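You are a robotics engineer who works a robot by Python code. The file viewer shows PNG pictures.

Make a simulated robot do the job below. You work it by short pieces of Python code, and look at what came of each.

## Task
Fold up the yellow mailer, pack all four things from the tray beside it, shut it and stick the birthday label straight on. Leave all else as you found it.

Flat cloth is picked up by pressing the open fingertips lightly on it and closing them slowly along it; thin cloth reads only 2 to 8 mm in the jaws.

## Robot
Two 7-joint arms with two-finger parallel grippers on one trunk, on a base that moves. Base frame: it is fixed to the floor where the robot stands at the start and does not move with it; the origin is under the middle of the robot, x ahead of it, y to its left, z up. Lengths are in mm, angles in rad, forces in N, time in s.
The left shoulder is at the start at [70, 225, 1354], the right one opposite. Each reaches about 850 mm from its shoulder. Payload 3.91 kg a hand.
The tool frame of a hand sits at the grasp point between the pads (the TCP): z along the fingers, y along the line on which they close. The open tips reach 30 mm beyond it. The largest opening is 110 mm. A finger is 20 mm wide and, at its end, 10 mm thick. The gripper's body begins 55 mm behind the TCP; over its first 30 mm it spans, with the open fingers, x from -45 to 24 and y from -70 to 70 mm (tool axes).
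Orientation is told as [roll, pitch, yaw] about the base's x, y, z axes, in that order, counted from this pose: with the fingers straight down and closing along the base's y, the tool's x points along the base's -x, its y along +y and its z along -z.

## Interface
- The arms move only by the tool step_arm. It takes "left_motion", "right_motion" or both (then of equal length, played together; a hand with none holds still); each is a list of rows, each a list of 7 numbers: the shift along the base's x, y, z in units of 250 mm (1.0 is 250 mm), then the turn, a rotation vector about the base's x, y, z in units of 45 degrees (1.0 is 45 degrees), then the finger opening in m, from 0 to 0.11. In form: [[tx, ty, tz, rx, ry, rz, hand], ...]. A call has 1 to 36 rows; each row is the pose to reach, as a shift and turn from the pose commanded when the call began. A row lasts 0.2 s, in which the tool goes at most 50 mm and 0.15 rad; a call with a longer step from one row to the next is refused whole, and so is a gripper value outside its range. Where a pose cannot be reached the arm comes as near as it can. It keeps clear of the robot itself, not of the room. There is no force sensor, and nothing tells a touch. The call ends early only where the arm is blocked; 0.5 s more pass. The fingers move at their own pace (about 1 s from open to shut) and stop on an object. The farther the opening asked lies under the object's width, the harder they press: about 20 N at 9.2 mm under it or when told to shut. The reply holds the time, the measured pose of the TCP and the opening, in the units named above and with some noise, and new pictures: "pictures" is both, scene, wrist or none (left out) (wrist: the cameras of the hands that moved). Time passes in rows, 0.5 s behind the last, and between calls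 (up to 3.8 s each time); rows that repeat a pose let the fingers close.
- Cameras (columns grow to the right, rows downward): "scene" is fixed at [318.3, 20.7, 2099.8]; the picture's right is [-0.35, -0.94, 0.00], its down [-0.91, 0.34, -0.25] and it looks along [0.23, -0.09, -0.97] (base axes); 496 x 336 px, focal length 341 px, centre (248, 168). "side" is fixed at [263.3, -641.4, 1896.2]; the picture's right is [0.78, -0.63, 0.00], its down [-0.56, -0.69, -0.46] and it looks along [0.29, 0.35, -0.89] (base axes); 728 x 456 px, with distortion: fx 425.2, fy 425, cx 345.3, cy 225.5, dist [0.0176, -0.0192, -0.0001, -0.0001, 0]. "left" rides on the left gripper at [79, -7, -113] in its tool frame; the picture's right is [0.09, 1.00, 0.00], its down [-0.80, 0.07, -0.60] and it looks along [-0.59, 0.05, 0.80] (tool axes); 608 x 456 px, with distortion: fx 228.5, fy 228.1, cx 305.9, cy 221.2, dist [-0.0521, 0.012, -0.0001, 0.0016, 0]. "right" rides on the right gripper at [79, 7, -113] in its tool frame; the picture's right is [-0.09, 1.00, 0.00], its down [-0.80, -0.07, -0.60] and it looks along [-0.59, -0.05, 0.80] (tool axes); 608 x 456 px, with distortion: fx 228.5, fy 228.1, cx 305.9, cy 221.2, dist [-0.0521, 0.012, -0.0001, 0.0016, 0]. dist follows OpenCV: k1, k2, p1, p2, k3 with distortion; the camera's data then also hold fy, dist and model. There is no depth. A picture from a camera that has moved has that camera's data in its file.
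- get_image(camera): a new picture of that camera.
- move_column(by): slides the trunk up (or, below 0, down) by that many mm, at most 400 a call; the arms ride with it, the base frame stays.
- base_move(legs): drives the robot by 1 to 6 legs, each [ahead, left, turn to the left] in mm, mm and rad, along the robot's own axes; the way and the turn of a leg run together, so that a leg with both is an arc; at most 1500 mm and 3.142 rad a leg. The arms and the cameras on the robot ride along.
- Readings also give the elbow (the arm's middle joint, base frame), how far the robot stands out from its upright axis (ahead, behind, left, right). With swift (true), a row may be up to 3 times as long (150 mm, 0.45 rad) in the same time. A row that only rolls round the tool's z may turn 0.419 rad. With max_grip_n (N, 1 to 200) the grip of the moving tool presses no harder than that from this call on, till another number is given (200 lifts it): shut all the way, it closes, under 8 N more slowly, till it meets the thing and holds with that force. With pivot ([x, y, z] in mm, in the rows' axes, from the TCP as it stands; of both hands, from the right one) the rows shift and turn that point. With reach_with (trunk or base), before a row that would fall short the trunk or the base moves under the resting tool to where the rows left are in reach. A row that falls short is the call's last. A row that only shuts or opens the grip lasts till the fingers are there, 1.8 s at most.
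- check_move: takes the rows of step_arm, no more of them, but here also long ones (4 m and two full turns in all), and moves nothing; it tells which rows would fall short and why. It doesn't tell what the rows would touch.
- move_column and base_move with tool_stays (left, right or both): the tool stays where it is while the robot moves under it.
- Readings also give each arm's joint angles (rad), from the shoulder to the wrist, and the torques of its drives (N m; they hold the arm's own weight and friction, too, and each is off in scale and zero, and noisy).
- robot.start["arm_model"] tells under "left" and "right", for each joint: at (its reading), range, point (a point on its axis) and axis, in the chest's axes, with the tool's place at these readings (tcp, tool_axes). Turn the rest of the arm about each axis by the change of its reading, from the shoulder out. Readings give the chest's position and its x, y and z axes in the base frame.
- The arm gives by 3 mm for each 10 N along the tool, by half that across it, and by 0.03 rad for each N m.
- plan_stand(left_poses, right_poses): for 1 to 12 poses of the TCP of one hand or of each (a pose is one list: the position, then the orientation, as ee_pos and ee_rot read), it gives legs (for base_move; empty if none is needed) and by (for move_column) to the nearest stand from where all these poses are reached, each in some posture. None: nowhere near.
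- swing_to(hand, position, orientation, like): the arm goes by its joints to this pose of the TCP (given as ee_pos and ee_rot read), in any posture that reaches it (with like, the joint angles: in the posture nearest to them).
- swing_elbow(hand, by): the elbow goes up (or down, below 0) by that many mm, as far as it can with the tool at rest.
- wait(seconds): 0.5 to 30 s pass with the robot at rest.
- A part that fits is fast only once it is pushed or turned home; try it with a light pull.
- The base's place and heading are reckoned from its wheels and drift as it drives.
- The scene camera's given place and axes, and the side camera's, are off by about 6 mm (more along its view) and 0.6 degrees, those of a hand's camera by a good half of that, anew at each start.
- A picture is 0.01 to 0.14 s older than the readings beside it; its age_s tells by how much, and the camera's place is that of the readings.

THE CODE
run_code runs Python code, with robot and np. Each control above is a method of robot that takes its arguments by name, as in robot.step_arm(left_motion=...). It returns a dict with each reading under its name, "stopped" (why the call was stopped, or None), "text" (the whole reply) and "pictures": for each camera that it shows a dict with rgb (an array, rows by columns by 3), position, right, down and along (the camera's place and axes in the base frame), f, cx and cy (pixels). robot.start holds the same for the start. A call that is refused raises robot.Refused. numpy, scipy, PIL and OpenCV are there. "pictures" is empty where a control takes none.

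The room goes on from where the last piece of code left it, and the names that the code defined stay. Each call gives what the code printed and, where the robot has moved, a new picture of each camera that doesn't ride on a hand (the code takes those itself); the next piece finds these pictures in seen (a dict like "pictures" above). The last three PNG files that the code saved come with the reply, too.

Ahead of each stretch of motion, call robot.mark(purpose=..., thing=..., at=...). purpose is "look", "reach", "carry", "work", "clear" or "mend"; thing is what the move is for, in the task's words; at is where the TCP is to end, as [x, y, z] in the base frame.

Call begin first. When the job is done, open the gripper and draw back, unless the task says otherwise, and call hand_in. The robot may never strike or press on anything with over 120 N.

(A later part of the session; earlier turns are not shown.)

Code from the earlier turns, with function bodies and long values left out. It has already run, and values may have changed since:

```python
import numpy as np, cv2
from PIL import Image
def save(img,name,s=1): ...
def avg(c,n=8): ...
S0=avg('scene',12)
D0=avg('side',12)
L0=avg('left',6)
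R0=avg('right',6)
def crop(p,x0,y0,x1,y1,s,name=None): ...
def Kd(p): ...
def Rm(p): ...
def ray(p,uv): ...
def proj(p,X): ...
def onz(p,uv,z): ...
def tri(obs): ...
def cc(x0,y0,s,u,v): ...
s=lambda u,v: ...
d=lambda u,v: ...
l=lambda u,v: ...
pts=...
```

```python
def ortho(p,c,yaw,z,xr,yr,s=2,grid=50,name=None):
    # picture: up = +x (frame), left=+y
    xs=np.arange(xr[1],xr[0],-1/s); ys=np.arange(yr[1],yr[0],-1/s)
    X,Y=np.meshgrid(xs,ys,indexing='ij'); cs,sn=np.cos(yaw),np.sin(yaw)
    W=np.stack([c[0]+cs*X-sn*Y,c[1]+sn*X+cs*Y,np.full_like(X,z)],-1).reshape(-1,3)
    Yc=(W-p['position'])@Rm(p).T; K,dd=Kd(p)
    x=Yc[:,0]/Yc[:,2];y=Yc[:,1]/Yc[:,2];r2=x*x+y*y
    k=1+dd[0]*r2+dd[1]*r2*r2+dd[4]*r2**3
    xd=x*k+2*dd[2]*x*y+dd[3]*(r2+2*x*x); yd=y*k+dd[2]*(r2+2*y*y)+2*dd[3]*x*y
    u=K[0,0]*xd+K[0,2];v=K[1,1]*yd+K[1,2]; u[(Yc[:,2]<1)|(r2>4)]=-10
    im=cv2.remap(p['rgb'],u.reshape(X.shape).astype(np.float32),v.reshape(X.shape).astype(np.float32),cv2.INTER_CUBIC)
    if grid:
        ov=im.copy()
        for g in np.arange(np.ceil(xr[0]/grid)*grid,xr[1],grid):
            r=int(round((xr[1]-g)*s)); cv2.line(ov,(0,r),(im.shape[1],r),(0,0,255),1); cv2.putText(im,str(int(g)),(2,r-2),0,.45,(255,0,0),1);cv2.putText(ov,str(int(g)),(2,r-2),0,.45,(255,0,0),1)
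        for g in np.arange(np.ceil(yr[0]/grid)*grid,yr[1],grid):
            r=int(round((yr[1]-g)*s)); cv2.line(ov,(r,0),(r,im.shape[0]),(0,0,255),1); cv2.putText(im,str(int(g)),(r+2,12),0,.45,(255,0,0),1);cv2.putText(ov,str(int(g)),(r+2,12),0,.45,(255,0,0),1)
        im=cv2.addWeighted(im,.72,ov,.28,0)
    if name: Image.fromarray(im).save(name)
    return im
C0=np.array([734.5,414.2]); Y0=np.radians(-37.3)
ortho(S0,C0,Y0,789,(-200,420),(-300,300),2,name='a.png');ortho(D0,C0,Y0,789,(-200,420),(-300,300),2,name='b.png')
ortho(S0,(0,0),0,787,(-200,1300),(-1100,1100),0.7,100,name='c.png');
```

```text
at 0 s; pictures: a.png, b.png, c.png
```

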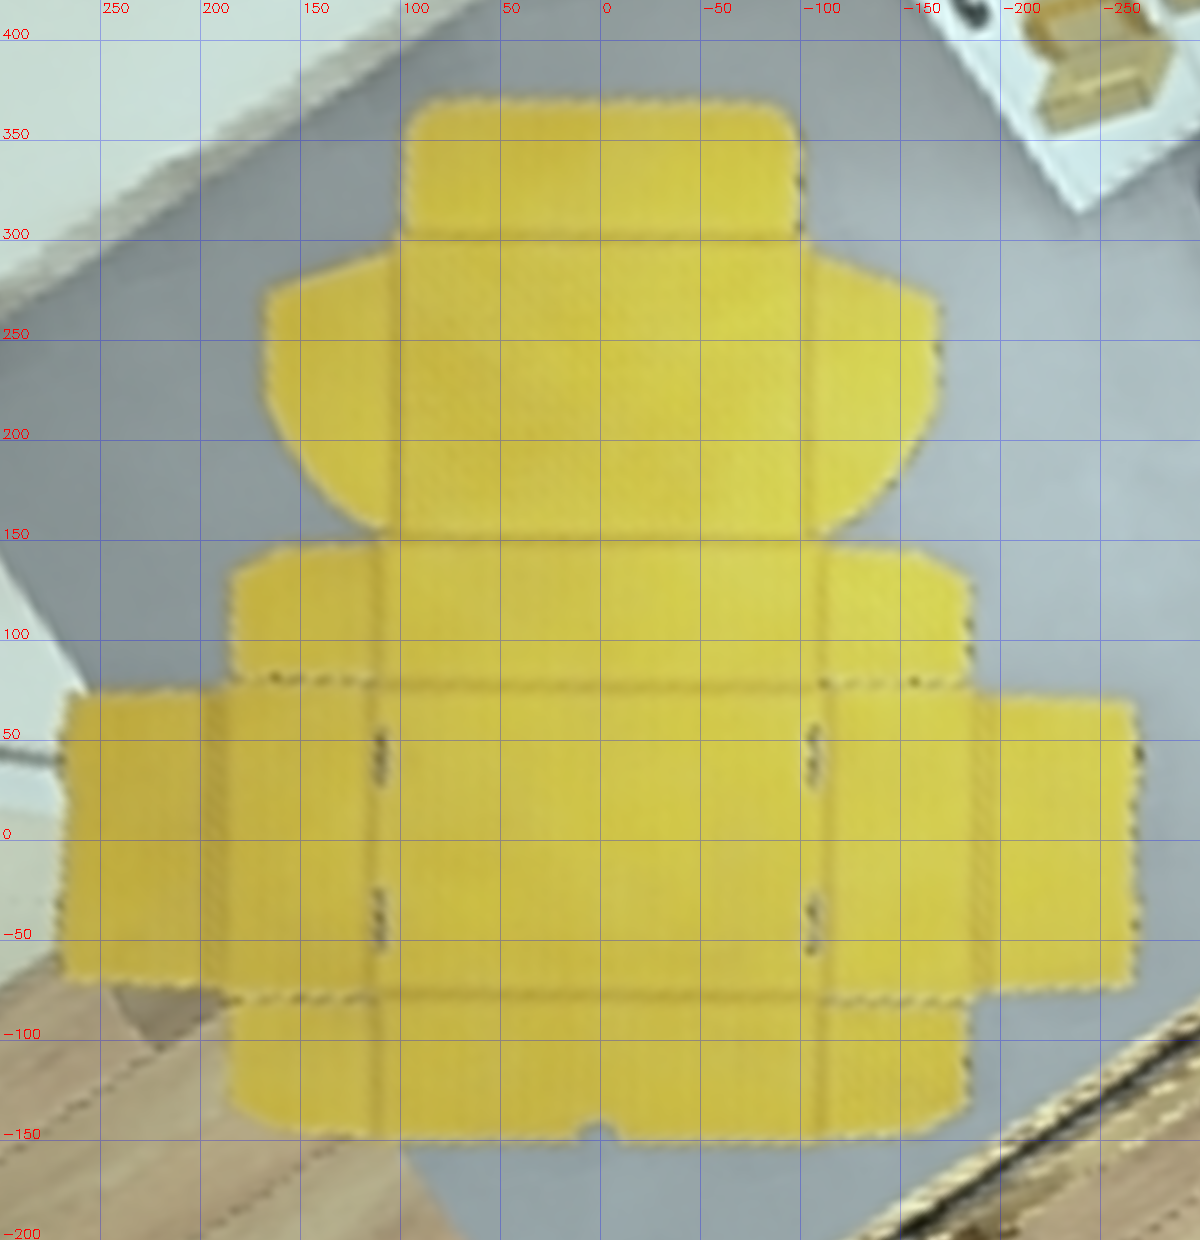

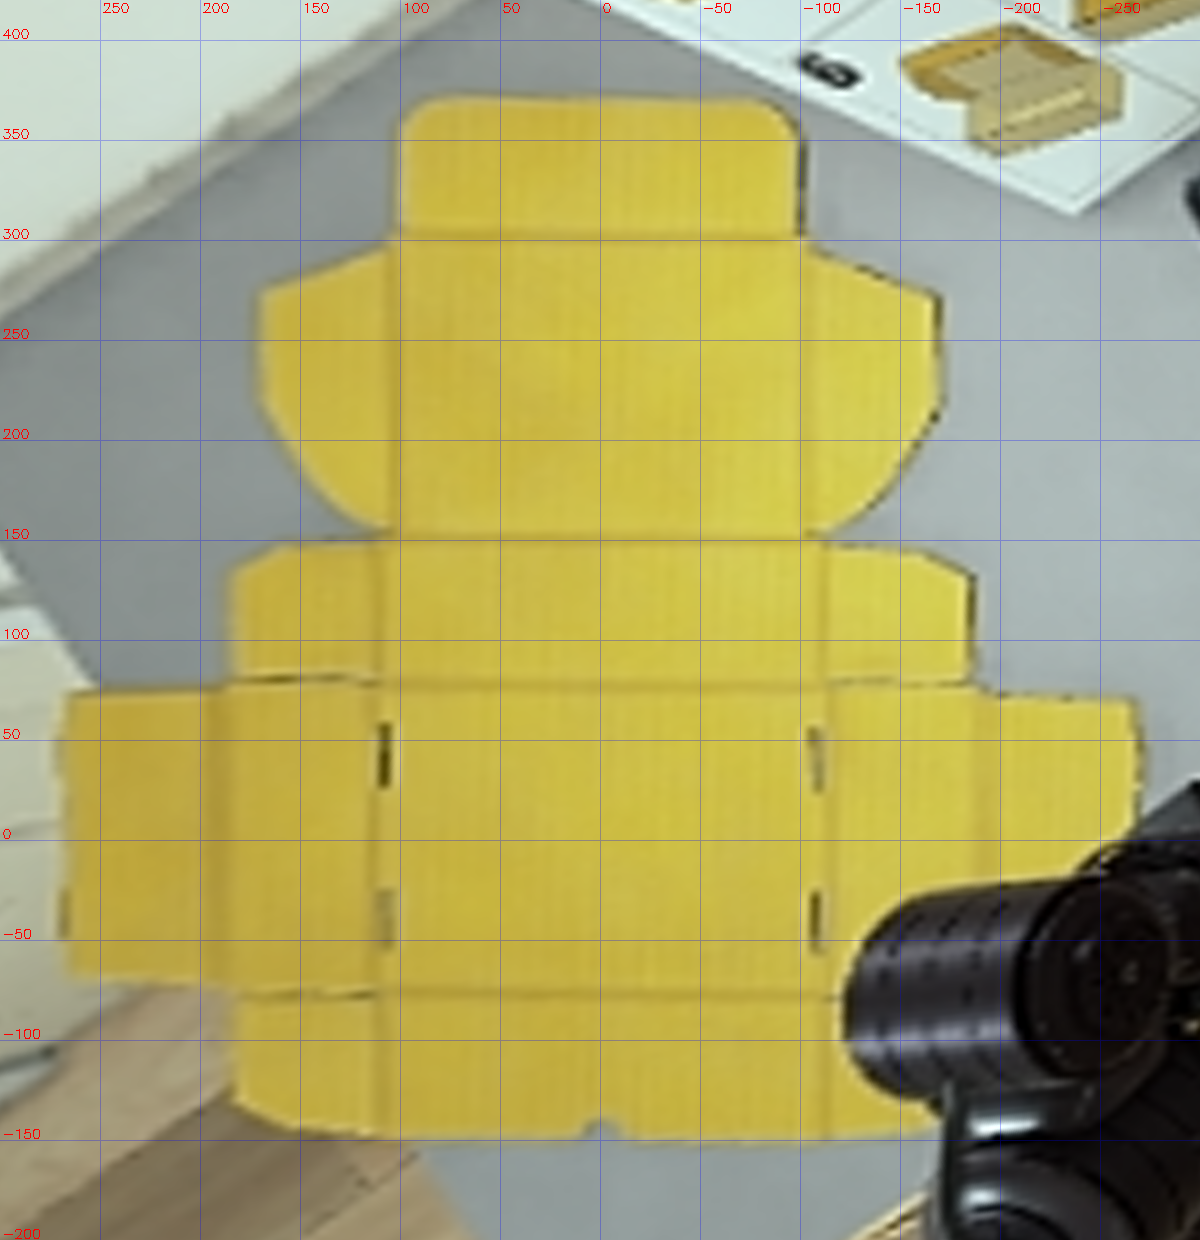

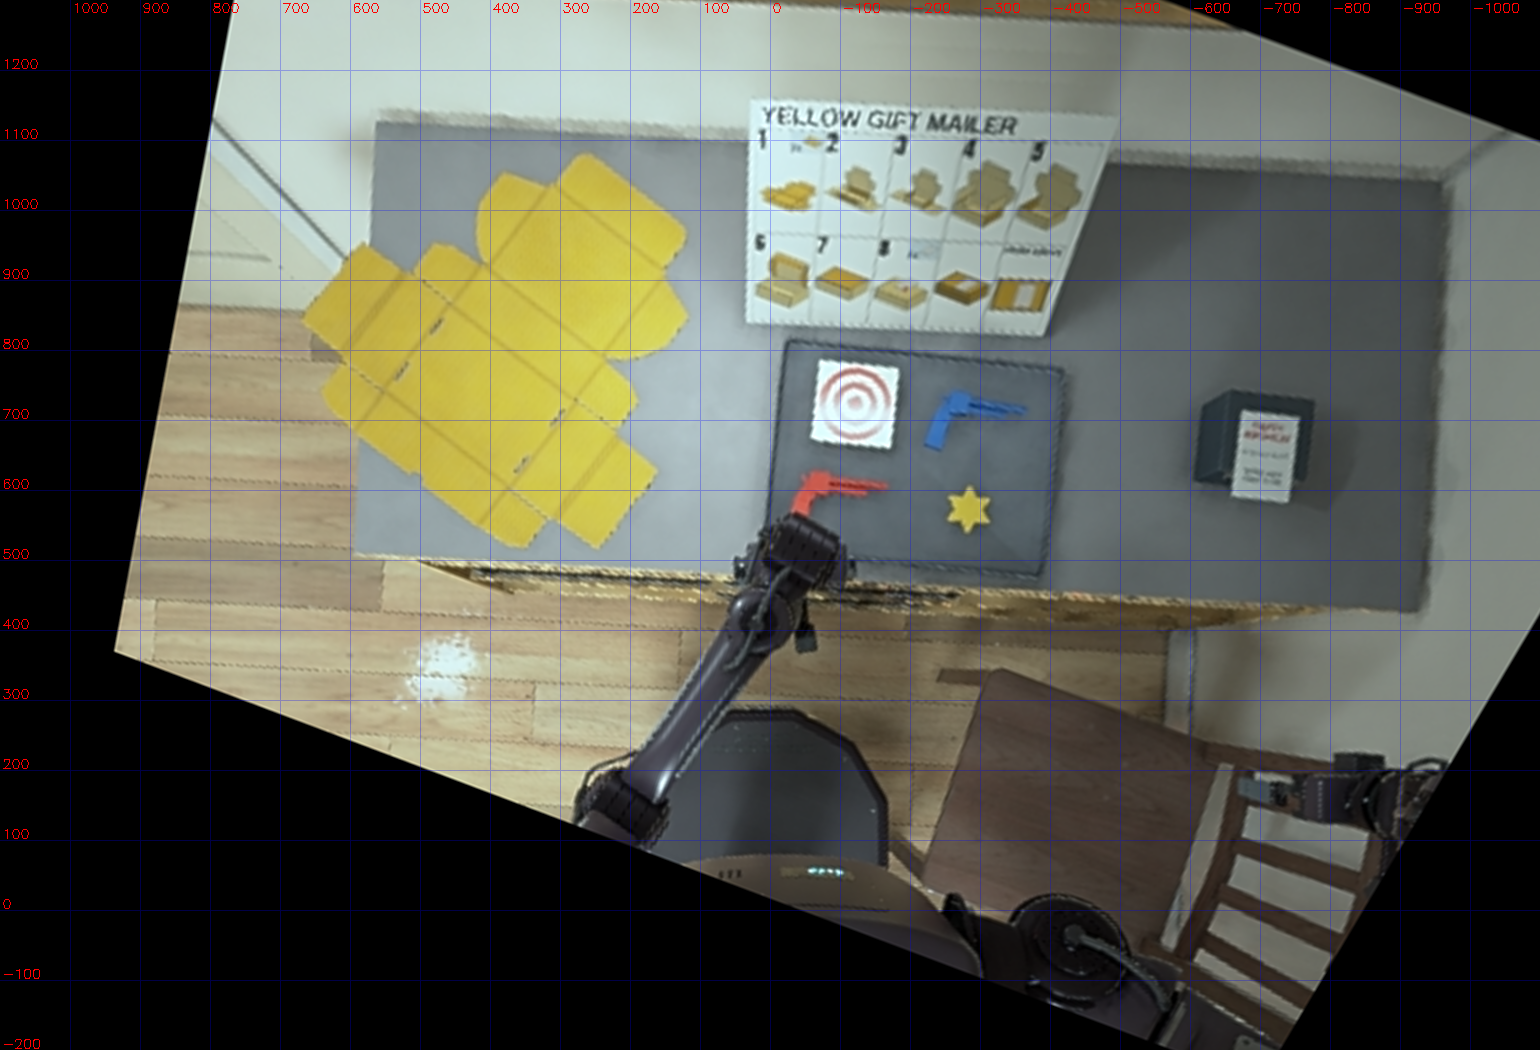

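```python
from scipy.spatial.transform import Rotation as Rot, Slerp
RD=np.diag([-1.,1,-1])
def eul2R(e): return Rot.from_euler('xyz',e).as_matrix()@RD
def R2eul(R): return Rot.from_matrix(R@RD.T).as_euler('xyz')
def toolcam(p,pos,rot):
    R=eul2R(rot); q=dict(p); q['position']=R.T@(p['position']-np.array(pos))
    for k in('right','down','along'): q[k]=R.T@p[k]
    return q
st=robot.start
Lt=toolcam(L0,st['left_ee_pos'],st['left_ee_rot']); Rt=toolcam(R0,st['right_ee_pos'],st['right_ee_rot'])
print(Lt['position'],Lt['along'],Rt['position'])
def overlay(p,segs,x0,y0,x1,y1,s,col=(0,255,0),im=None):
    if im is None: im=crop(p,x0,y0,x1,y1,s)
    for sg in segs:
        sg=np.array(sg,float); pts=np.concatenate([np.linspace(a,b,8) for a,b in zip(sg[:-1],sg[1:])]) if len(sg)>1 else sg
        Yc=(pts-p['position'])@Rm(p).T
        ok=(Yc[:,2]>5)&((Yc[:,0]**2+Yc[:,1]**2)<5*Yc[:,2]**2)
        if ok.sum()<1: continue
        uv=(proj(p,pts[ok])-[x0,y0]+.5)*s-.5
        if len(uv)==1: cv2.circle(im,tuple(np.round(uv[0]).astype(int)),3,col,1)
        else: cv2.polylines(im,[np.round(uv*8).astype(np.int32)],False,col,1,cv2.LINE_AA,3)
    return im
segs=[]
for sg in(1,-1):
    segs+= [[(10,55*sg,-55),(10,55*sg,30),(-10,55*sg,30),(-10,55*sg,-55)],[(10,55*sg,30),(10,65*sg,30),(10,65*sg,-55)]]
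    for z in(0,-20,-40): segs.append([(10,55*sg,z),(10,75*sg,z)])
segs.append([(24,-70,-55),(24,70,-55),(24,70,-85),(24,-70,-85),(24,-70,-55)])
a=overlay(Lt,segs,60,150,540,340,3); b=overlay(Rt,segs,60,150,540,340,3)
Image.fromarray(np.vstack([a,b])).save('a.png')
Image.fromarray(np.hstack([crop(D0,170,95,300,225,6),crop(D0,415,280,545,410,6)])).save('b.png')
Image.fromarray(np.hstack([crop(S0,200,165,290,255,6),crop(S0,340,70,430,160,6),crop(S0,406,165,496,255,6)])).save('c.png')
```

```text
[  79.2   -7.2 -112.7] [-0.6  0.1  0.8] [  78.7    4.9 -113.2]
at 0 s; pictures: a.png, b.png, c.png
```

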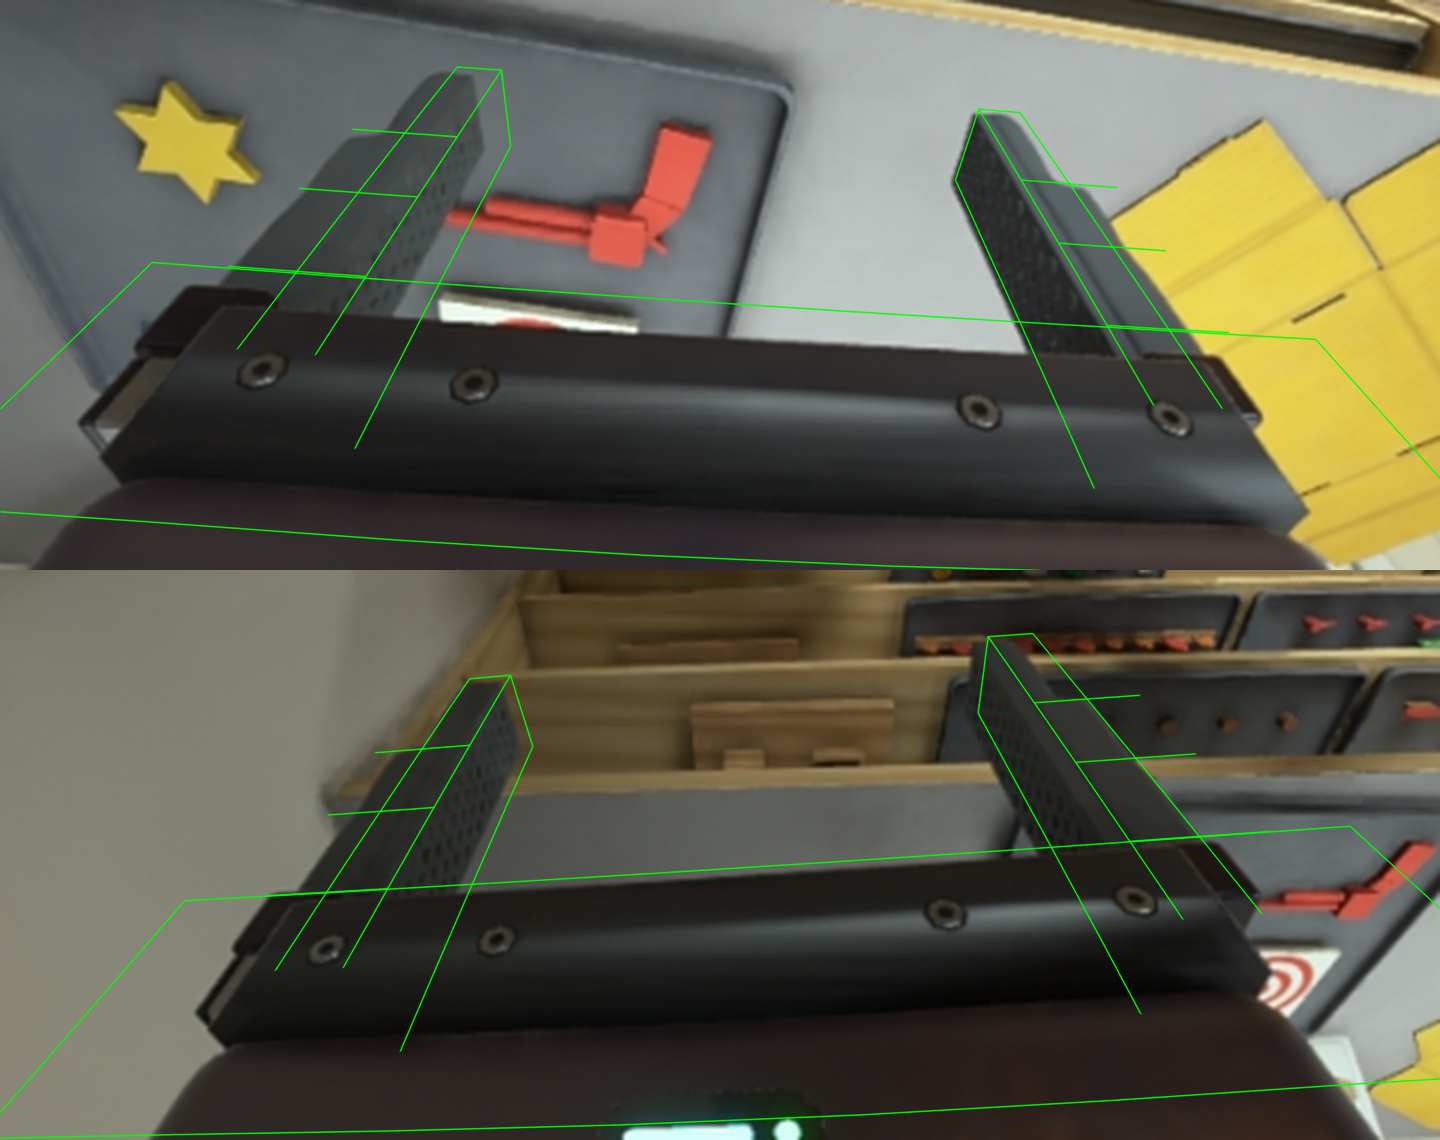

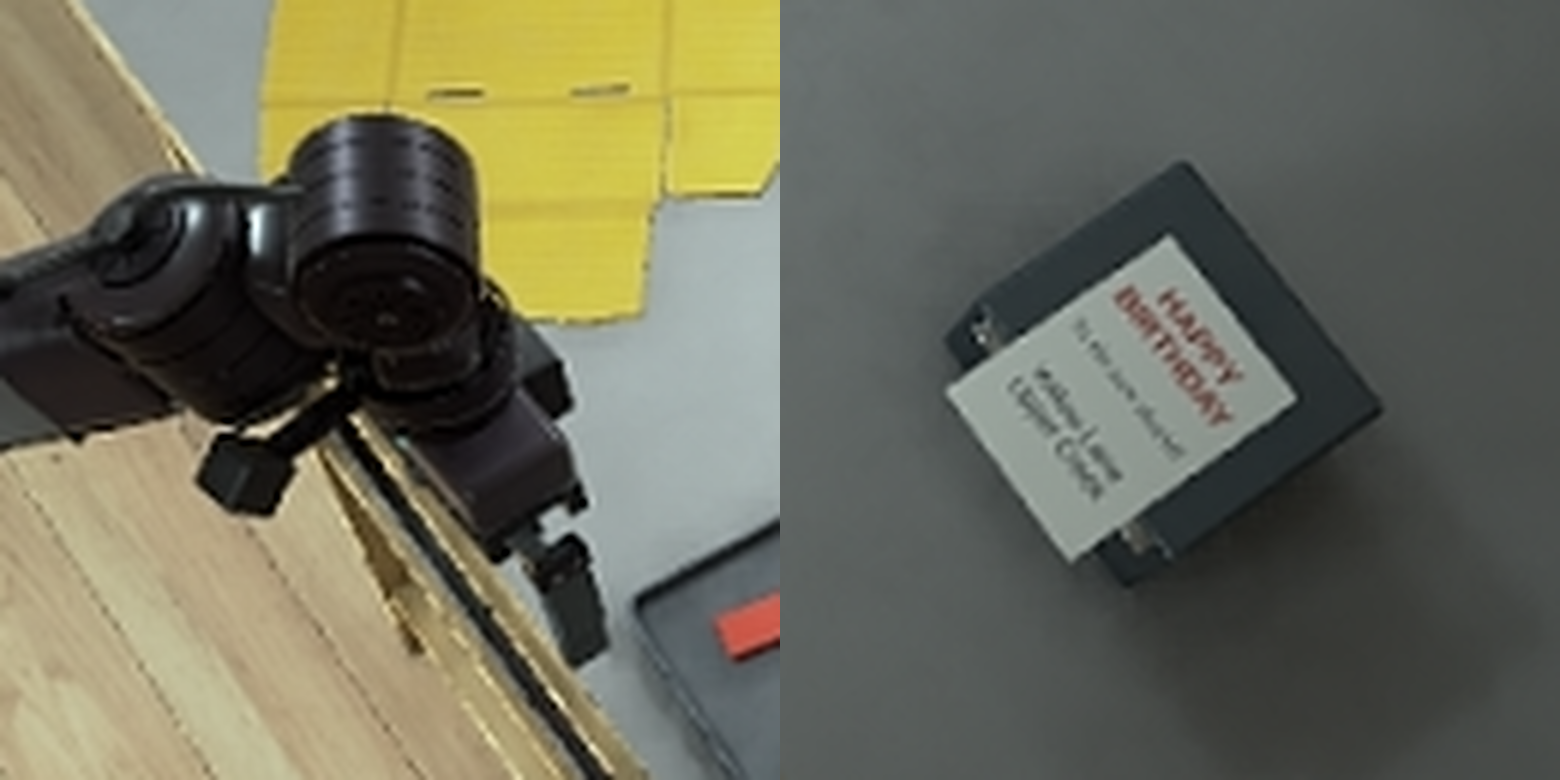

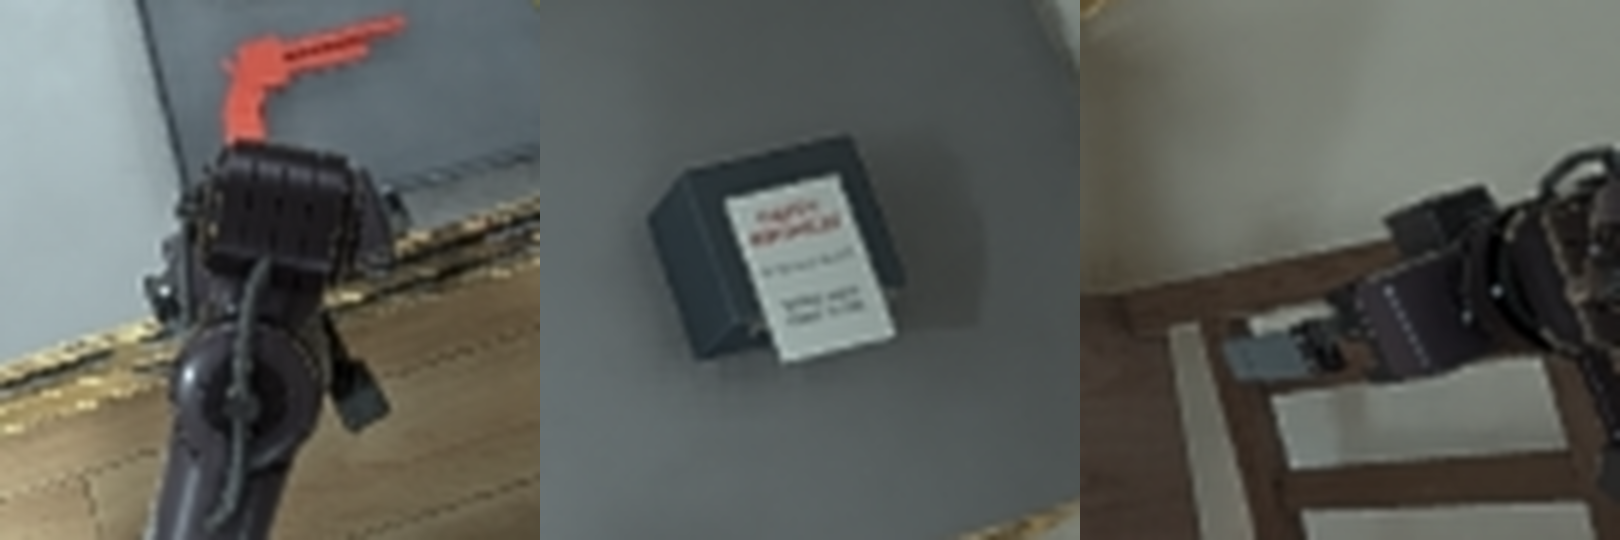

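```python
AM=st['arm_model']
def fk(h,q,full=False):
    m=AM[h]; R=np.eye(3); t=np.zeros(3); P=[];A=[]
    for i in range(7):
        p=np.array(m['point'][i]); a=np.array(m['axis'][i]); a=a/np.linalg.norm(a)
        P.append(R@p+t);A.append(R@a)
        Ri=Rot.from_rotvec(a*(q[i]-m['at'][i])).as_matrix()
        t=t+R@(p-Ri@p); R=R@Ri
    T=R@np.array(m['tcp'])+t; Rt_=R@np.array(m['tool_axes']).T
    return (T,Rt_,np.array(P),np.array(A)) if full else (T,Rt_)
def jac(h,q):
    T,R,P,A=fk(h,q,True); return T,R,np.vstack([np.cross(A,T-P).T,A.T])
def ik(h,T,R,q0,it=60,marg=0.03,center=0.0):
    rg=np.array(AM[h]['range']); q=np.array(q0,float); W=np.diag([1,1,1,250,250,250.])
    for i in range(it):
        t,r,J=jac(h,q); e=np.r_[T-t,Rot.from_matrix(R@r.T).as_rotvec()]
        if np.linalg.norm(W@e)<0.2 and (center==0 or i>25): break
        Jw=W@J; free=np.ones(7)
        for k in range(3):
            Jf=Jw*free; Ji=Jf.T@np.linalg.inv(Jf@Jf.T+100*np.eye(6)); dq=Ji@(W@e)
            if center:
                x=(q-rg.mean(1))/(rg[:,1]-rg[:,0])*2; g=-center*x**3*free; N=np.eye(7)-np.linalg.pinv(Jf)@Jf
                if i<it-10: dq=dq+N@g
            dq*=min(1,0.3/max(abs(dq).max(),1e-9))
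            bad=((q+dq<rg[:,0]+marg)&(dq<0))|((q+dq>rg[:,1]-marg)&(dq>0))
            if not (bad&(free>0)).any(): break
            free[bad]=0
        q=np.clip(q+dq,rg[:,0]+marg,rg[:,1]-marg)
    t,r=fk(h,q); return q,np.linalg.norm(T-t),np.linalg.norm(Rot.from_matrix(R@r.T).as_rotvec())
for h in('left','right'):
    T,R,Pj,A=fk(h,np.zeros(7),True); print(h,T,'\n',Pj,'\n',np.round(A,2))
# dispenser
d2=lambda u,v:cc(415,280,6,u-780,v); s2=lambda u,v:cc(340,70,6,u-540,v)
for k,a,b in [('lab_BL',s2(725,198),d2(1170,235)),('lab_BR',s2(838,173),d2(1298,400)),('lab_FL',s2(779,363),d2(945,388)),('lab_FR',s2(897,337),d2(1072,563)),('blk_BL',s2(688,170),d2(1185,158)),('blk_BR',s2(850,135),d2(1385,410))]:
    print(k,*tri([(S0,a),(D0,b)]))
f3=lambda u,v:cc(0,0,3,u,v); f2=lambda u,v:cc(0,0,2,u,v)
for k,a,b in [('card_TL',cc(170,28,10,82,388),cc(345,45,7,352,52)),('card_TR',cc(170,28,10,1240,62),cc(345,45,7,1133,740)),('card_BL',cc(170,28,10,303,1055),cc(345,45,7,48,655)),('card_BR',cc(170,28,10,1282,757),cc(345,45,7,665,1305)),('tabFL',f3(258,783),d(62,548)),('tabBR',f3(1190,58),f2(1325,688)),('chair',f3(992,648),f2(648,733)),('poster',f3(397,103),f2(1108,147))]:
    print(k,*tri([(S0,a),(D0,b)]))
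```

```text
left [  69.   226.4 -850.2] 
 [[  67.2  158.5   -0.1]
 [  67.2  228.5   -0.3]
 [  67.4  228.2  -90.3]
 [  87.8  227.8 -300.2]
 [  68.4  227.  -585.2]
 [  68.6  226.8 -660.2]
 [  68.7  226.7 -715.2]] 
 [[ 0. -1.  0.]
 [ 1. -0.  0.]
 [-0.  0.  1.]
 [-0. -1.  0.]
 [ 1. -0.  0.]
 [-0. -1.  0.]
 [-0.  0.  1.]]
right [  68.8 -223.7 -849.2] 
 [[  67.2 -151.5    0.7]
 [  67.2 -221.5    0.9]
 [  67.4 -221.8  -89.1]
 [  87.8 -222.3 -299. ]
 [  68.3 -223.1 -584.1]
 [  68.4 -223.3 -659.2]
 [  68.6 -223.3 -714.2]] 
 [[ 0. -1.  0.]
 [-1. -0. -0.]
 [ 0. -0. -1.]
 [ 0. -1.  0.]
 [-1. -0. -0.]
 [ 0. -1.  0.]
 [ 0. -0. -1.]]
lab_BL [ 693.8 -637.6  856.6] [array([0. , 0.1]), array([ 0.2, -0.1])]
lab_BR [ 683.7 -715.1  857. ] [array([0. , 0.1]), array([ 0.2, -0.1])]
lab_FL [ 579.  -623.   851.2] [array([-0., -0.]), array([-0.1,  0. ])]
lab_FR [ 568.3 -701.4  853.8] [array([-0. , -0.2]), array([-0.3,  0.2])]
blk_BL [ 718.6 -619.5  864.8] [array([0., 0.]), array([ 0., -0.])]
blk_BR [ 709.2 -739.9  849.8] [array([-0. , -0.2]), array([-0.3,  0.2])]
card_TL [ 984.4   25.3 1060. ] [array([0. , 0.1]), array([ 0.1, -0.1])]
card_TR [ 968.4 -395.  1055. ] [array([ 0. , -0.4]), array([-0.5,  0.4])]
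card_BL [838.2  34.4 789.9] [array([-0. , -0.2]), array([-0.2,  0.1])]
card_BR [ 819.2 -388.6  792.2] [array([-0. , -0.4]), array([-0.5,  0.3])]
tabFL [512.4 594.1 781.8] [array([0., 0.]), array([ 0., -0.])]
tabBR [1061.8 -987.2  750.1] [array([ 0., -0.]), array([-0.1,  0. ])]
chair [ 351.4 -419.9  432.7] [array([-0. , -0.1]), array([-0.1,  0.1])]
poster [1876.6   78.5  382.1] [array([ 14.1, -29.7]), array([-44. ,   5.2])]
at 0 s; pictures: none, as the robot has not moved
```

```python
def line2(p1,a1,b1,p2,a2,b2):
    n2=np.cross(ray(p2,a2),ray(p2,b2)); out=[]
    for u in(a1,b1):
        v=ray(p1,u); t=(p2['position']-p1['position'])@n2/(v@n2); out.append(p1['position']+t*v)
    return out
print('shelf',line2(S0,f3(0,255),f3(940,3),D0,f2(850,0),f2(1456,476)))
for nm,uv in [('FL',f3(258,783)),('BL',s(135,195)),('BR',f3(1190,58)),('FR',f3(1373,432))]: print(nm,onz(S0,uv,786))
for nm,uv in [('FL',d(62,548)),('BL',d(1070,57)),('BR',f2(1325,688))]: print(nm,onz(D0,uv,786))
ortho(D0,(0,0),0,795,(450,850),(-420,30),3,50,name='a.png')
ortho(S0,(0,0),0,795,(450,850),(-420,30),3,50,name='b.png')
# rectified card
def cardview(p,s=3.2):
    BL=np.array([838.2,34.4,789.9]);BR=np.array([819.2,-388.6,792.2]);TL=np.array([984.4,25.3,1060.]);TR=np.array([968.4,-395,1055.])
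    w,h=int(422*s),int(305*s); U,V=np.meshgrid(np.linspace(0,1,w),np.linspace(0,1,h))
    X=(TL*(1-U[...,None])+TR*U[...,None])*(1-V[...,None])+(BL*(1-U[...,None])+BR*U[...,None])*V[...,None]
    uv=proj(p,X.reshape(-1,3)).reshape(h,w,2).astype(np.float32)
    return cv2.remap(p['rgb'],uv[...,0],uv[...,1],cv2.INTER_LANCZOS4)
Image.fromarray(cardview(D0)).save('c.png')
```

```text
shelf [array([ 903.7,  442.1, 1349.8]), array([ 834.2, -345.9, 1381.6])]
FL [512.  592.3 786. ]
BL [1127.6  563.5  786. ]
BR [1041.8 -960.2  786. ]
FR [ 428.7 -925.9  786. ]
FL [511.3 589.4 786. ]
BL [1128.2  562.4  786. ]
BR [1037.  -976.4  786. ]
at 0 s; pictures: a.png, b.png, c.png
```

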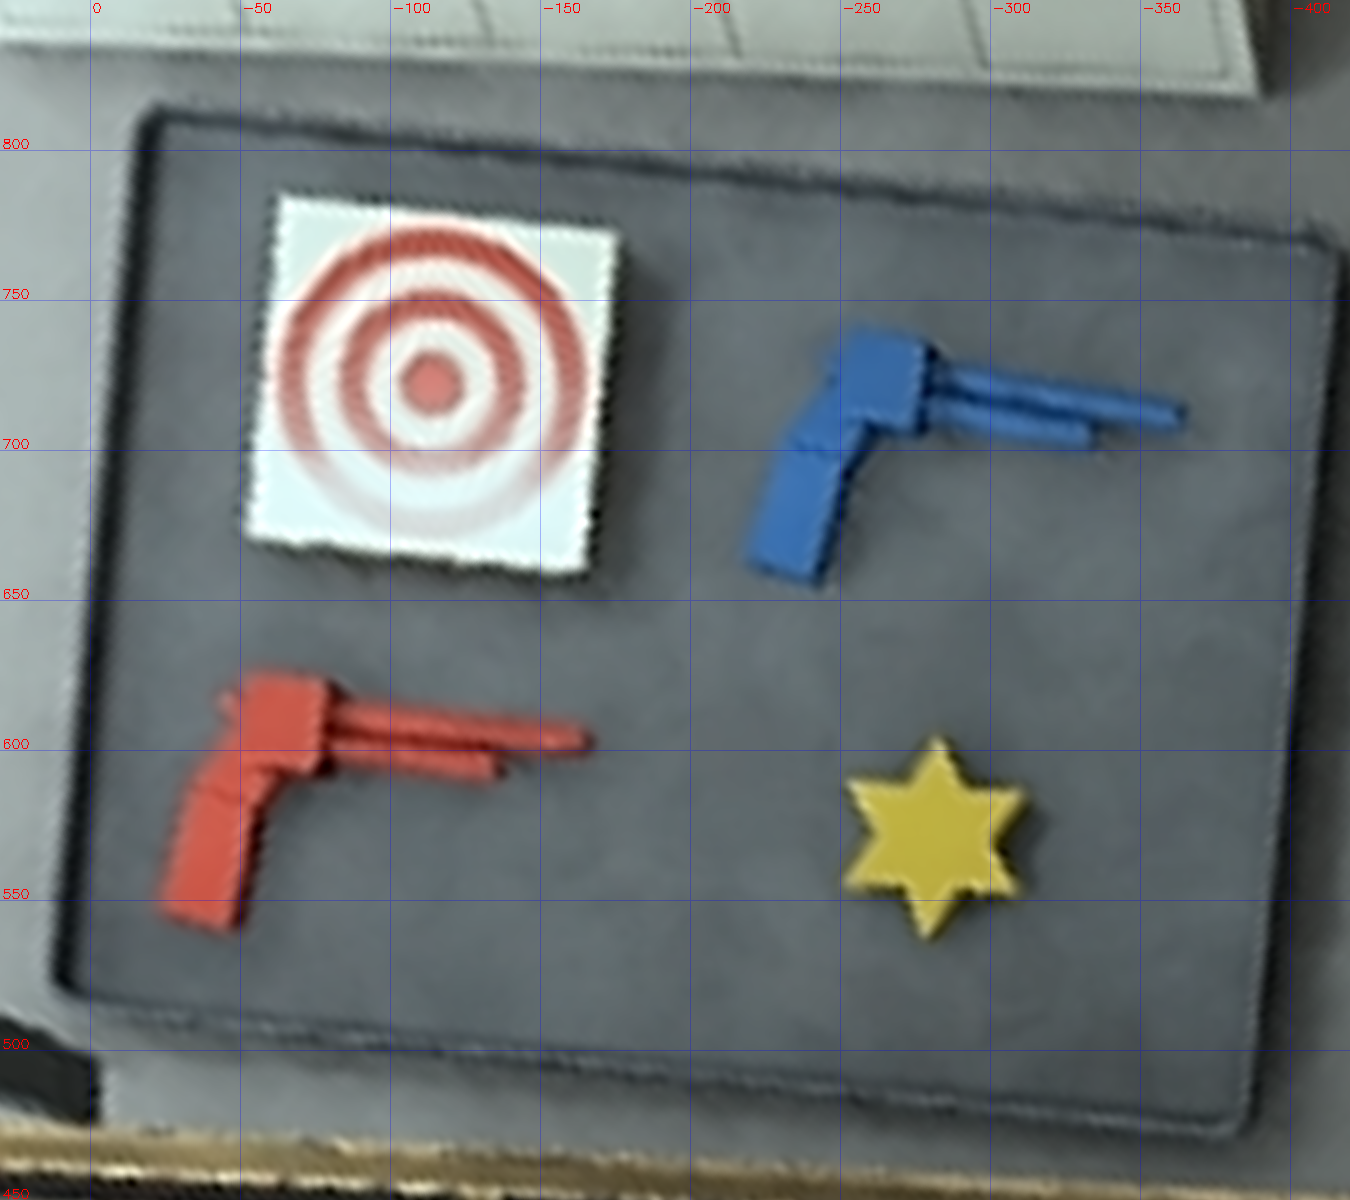

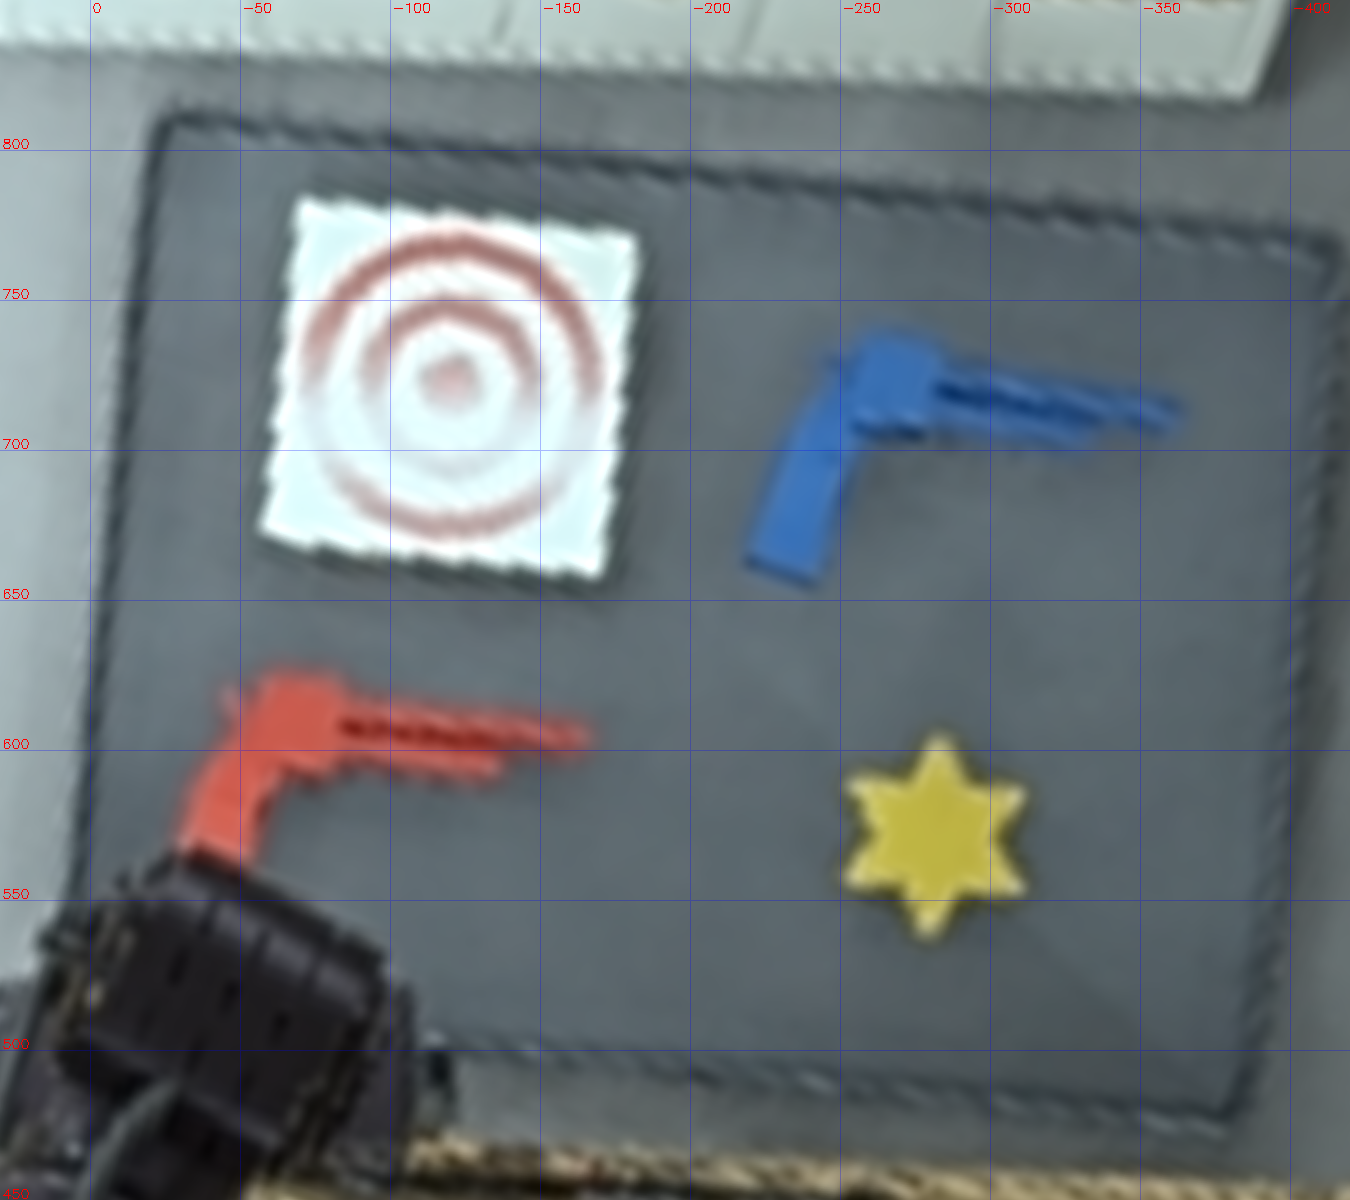

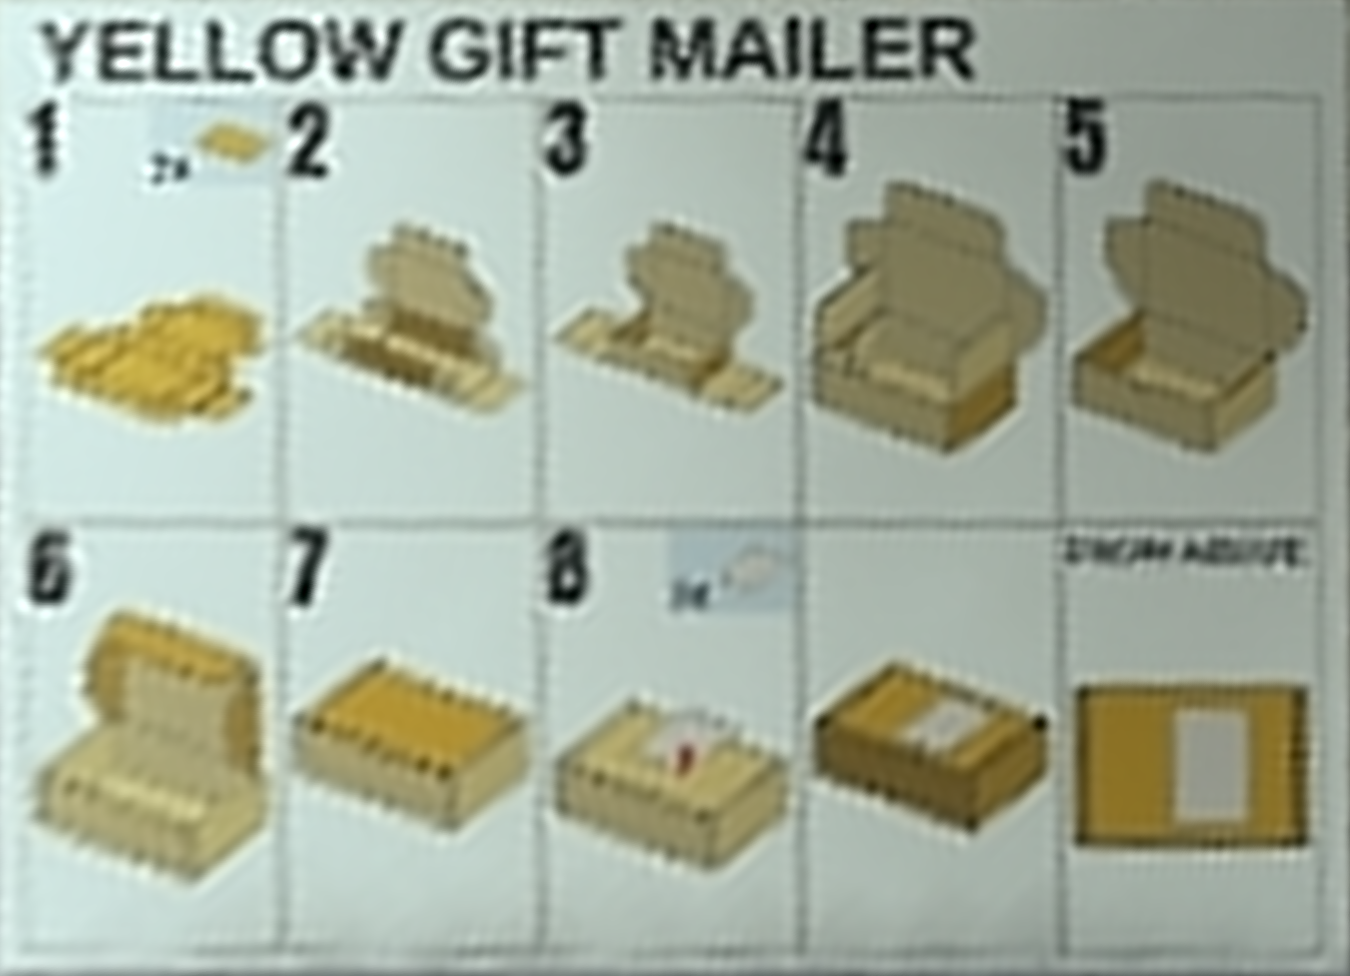

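```python
a=ortho(D0,(0,0),0,0,(-600,1500),(-600,2400),0.4,200); b=ortho(S0,(0,0),0,0,(-600,1500),(-600,2400),0.4,200)
Image.fromarray(a).save('a.png');Image.fromarray(b).save('b.png')
crop(D0,0,0,400,130,4,'c.png');
```

```text
at 0 s; pictures: a.png, b.png, c.png
```

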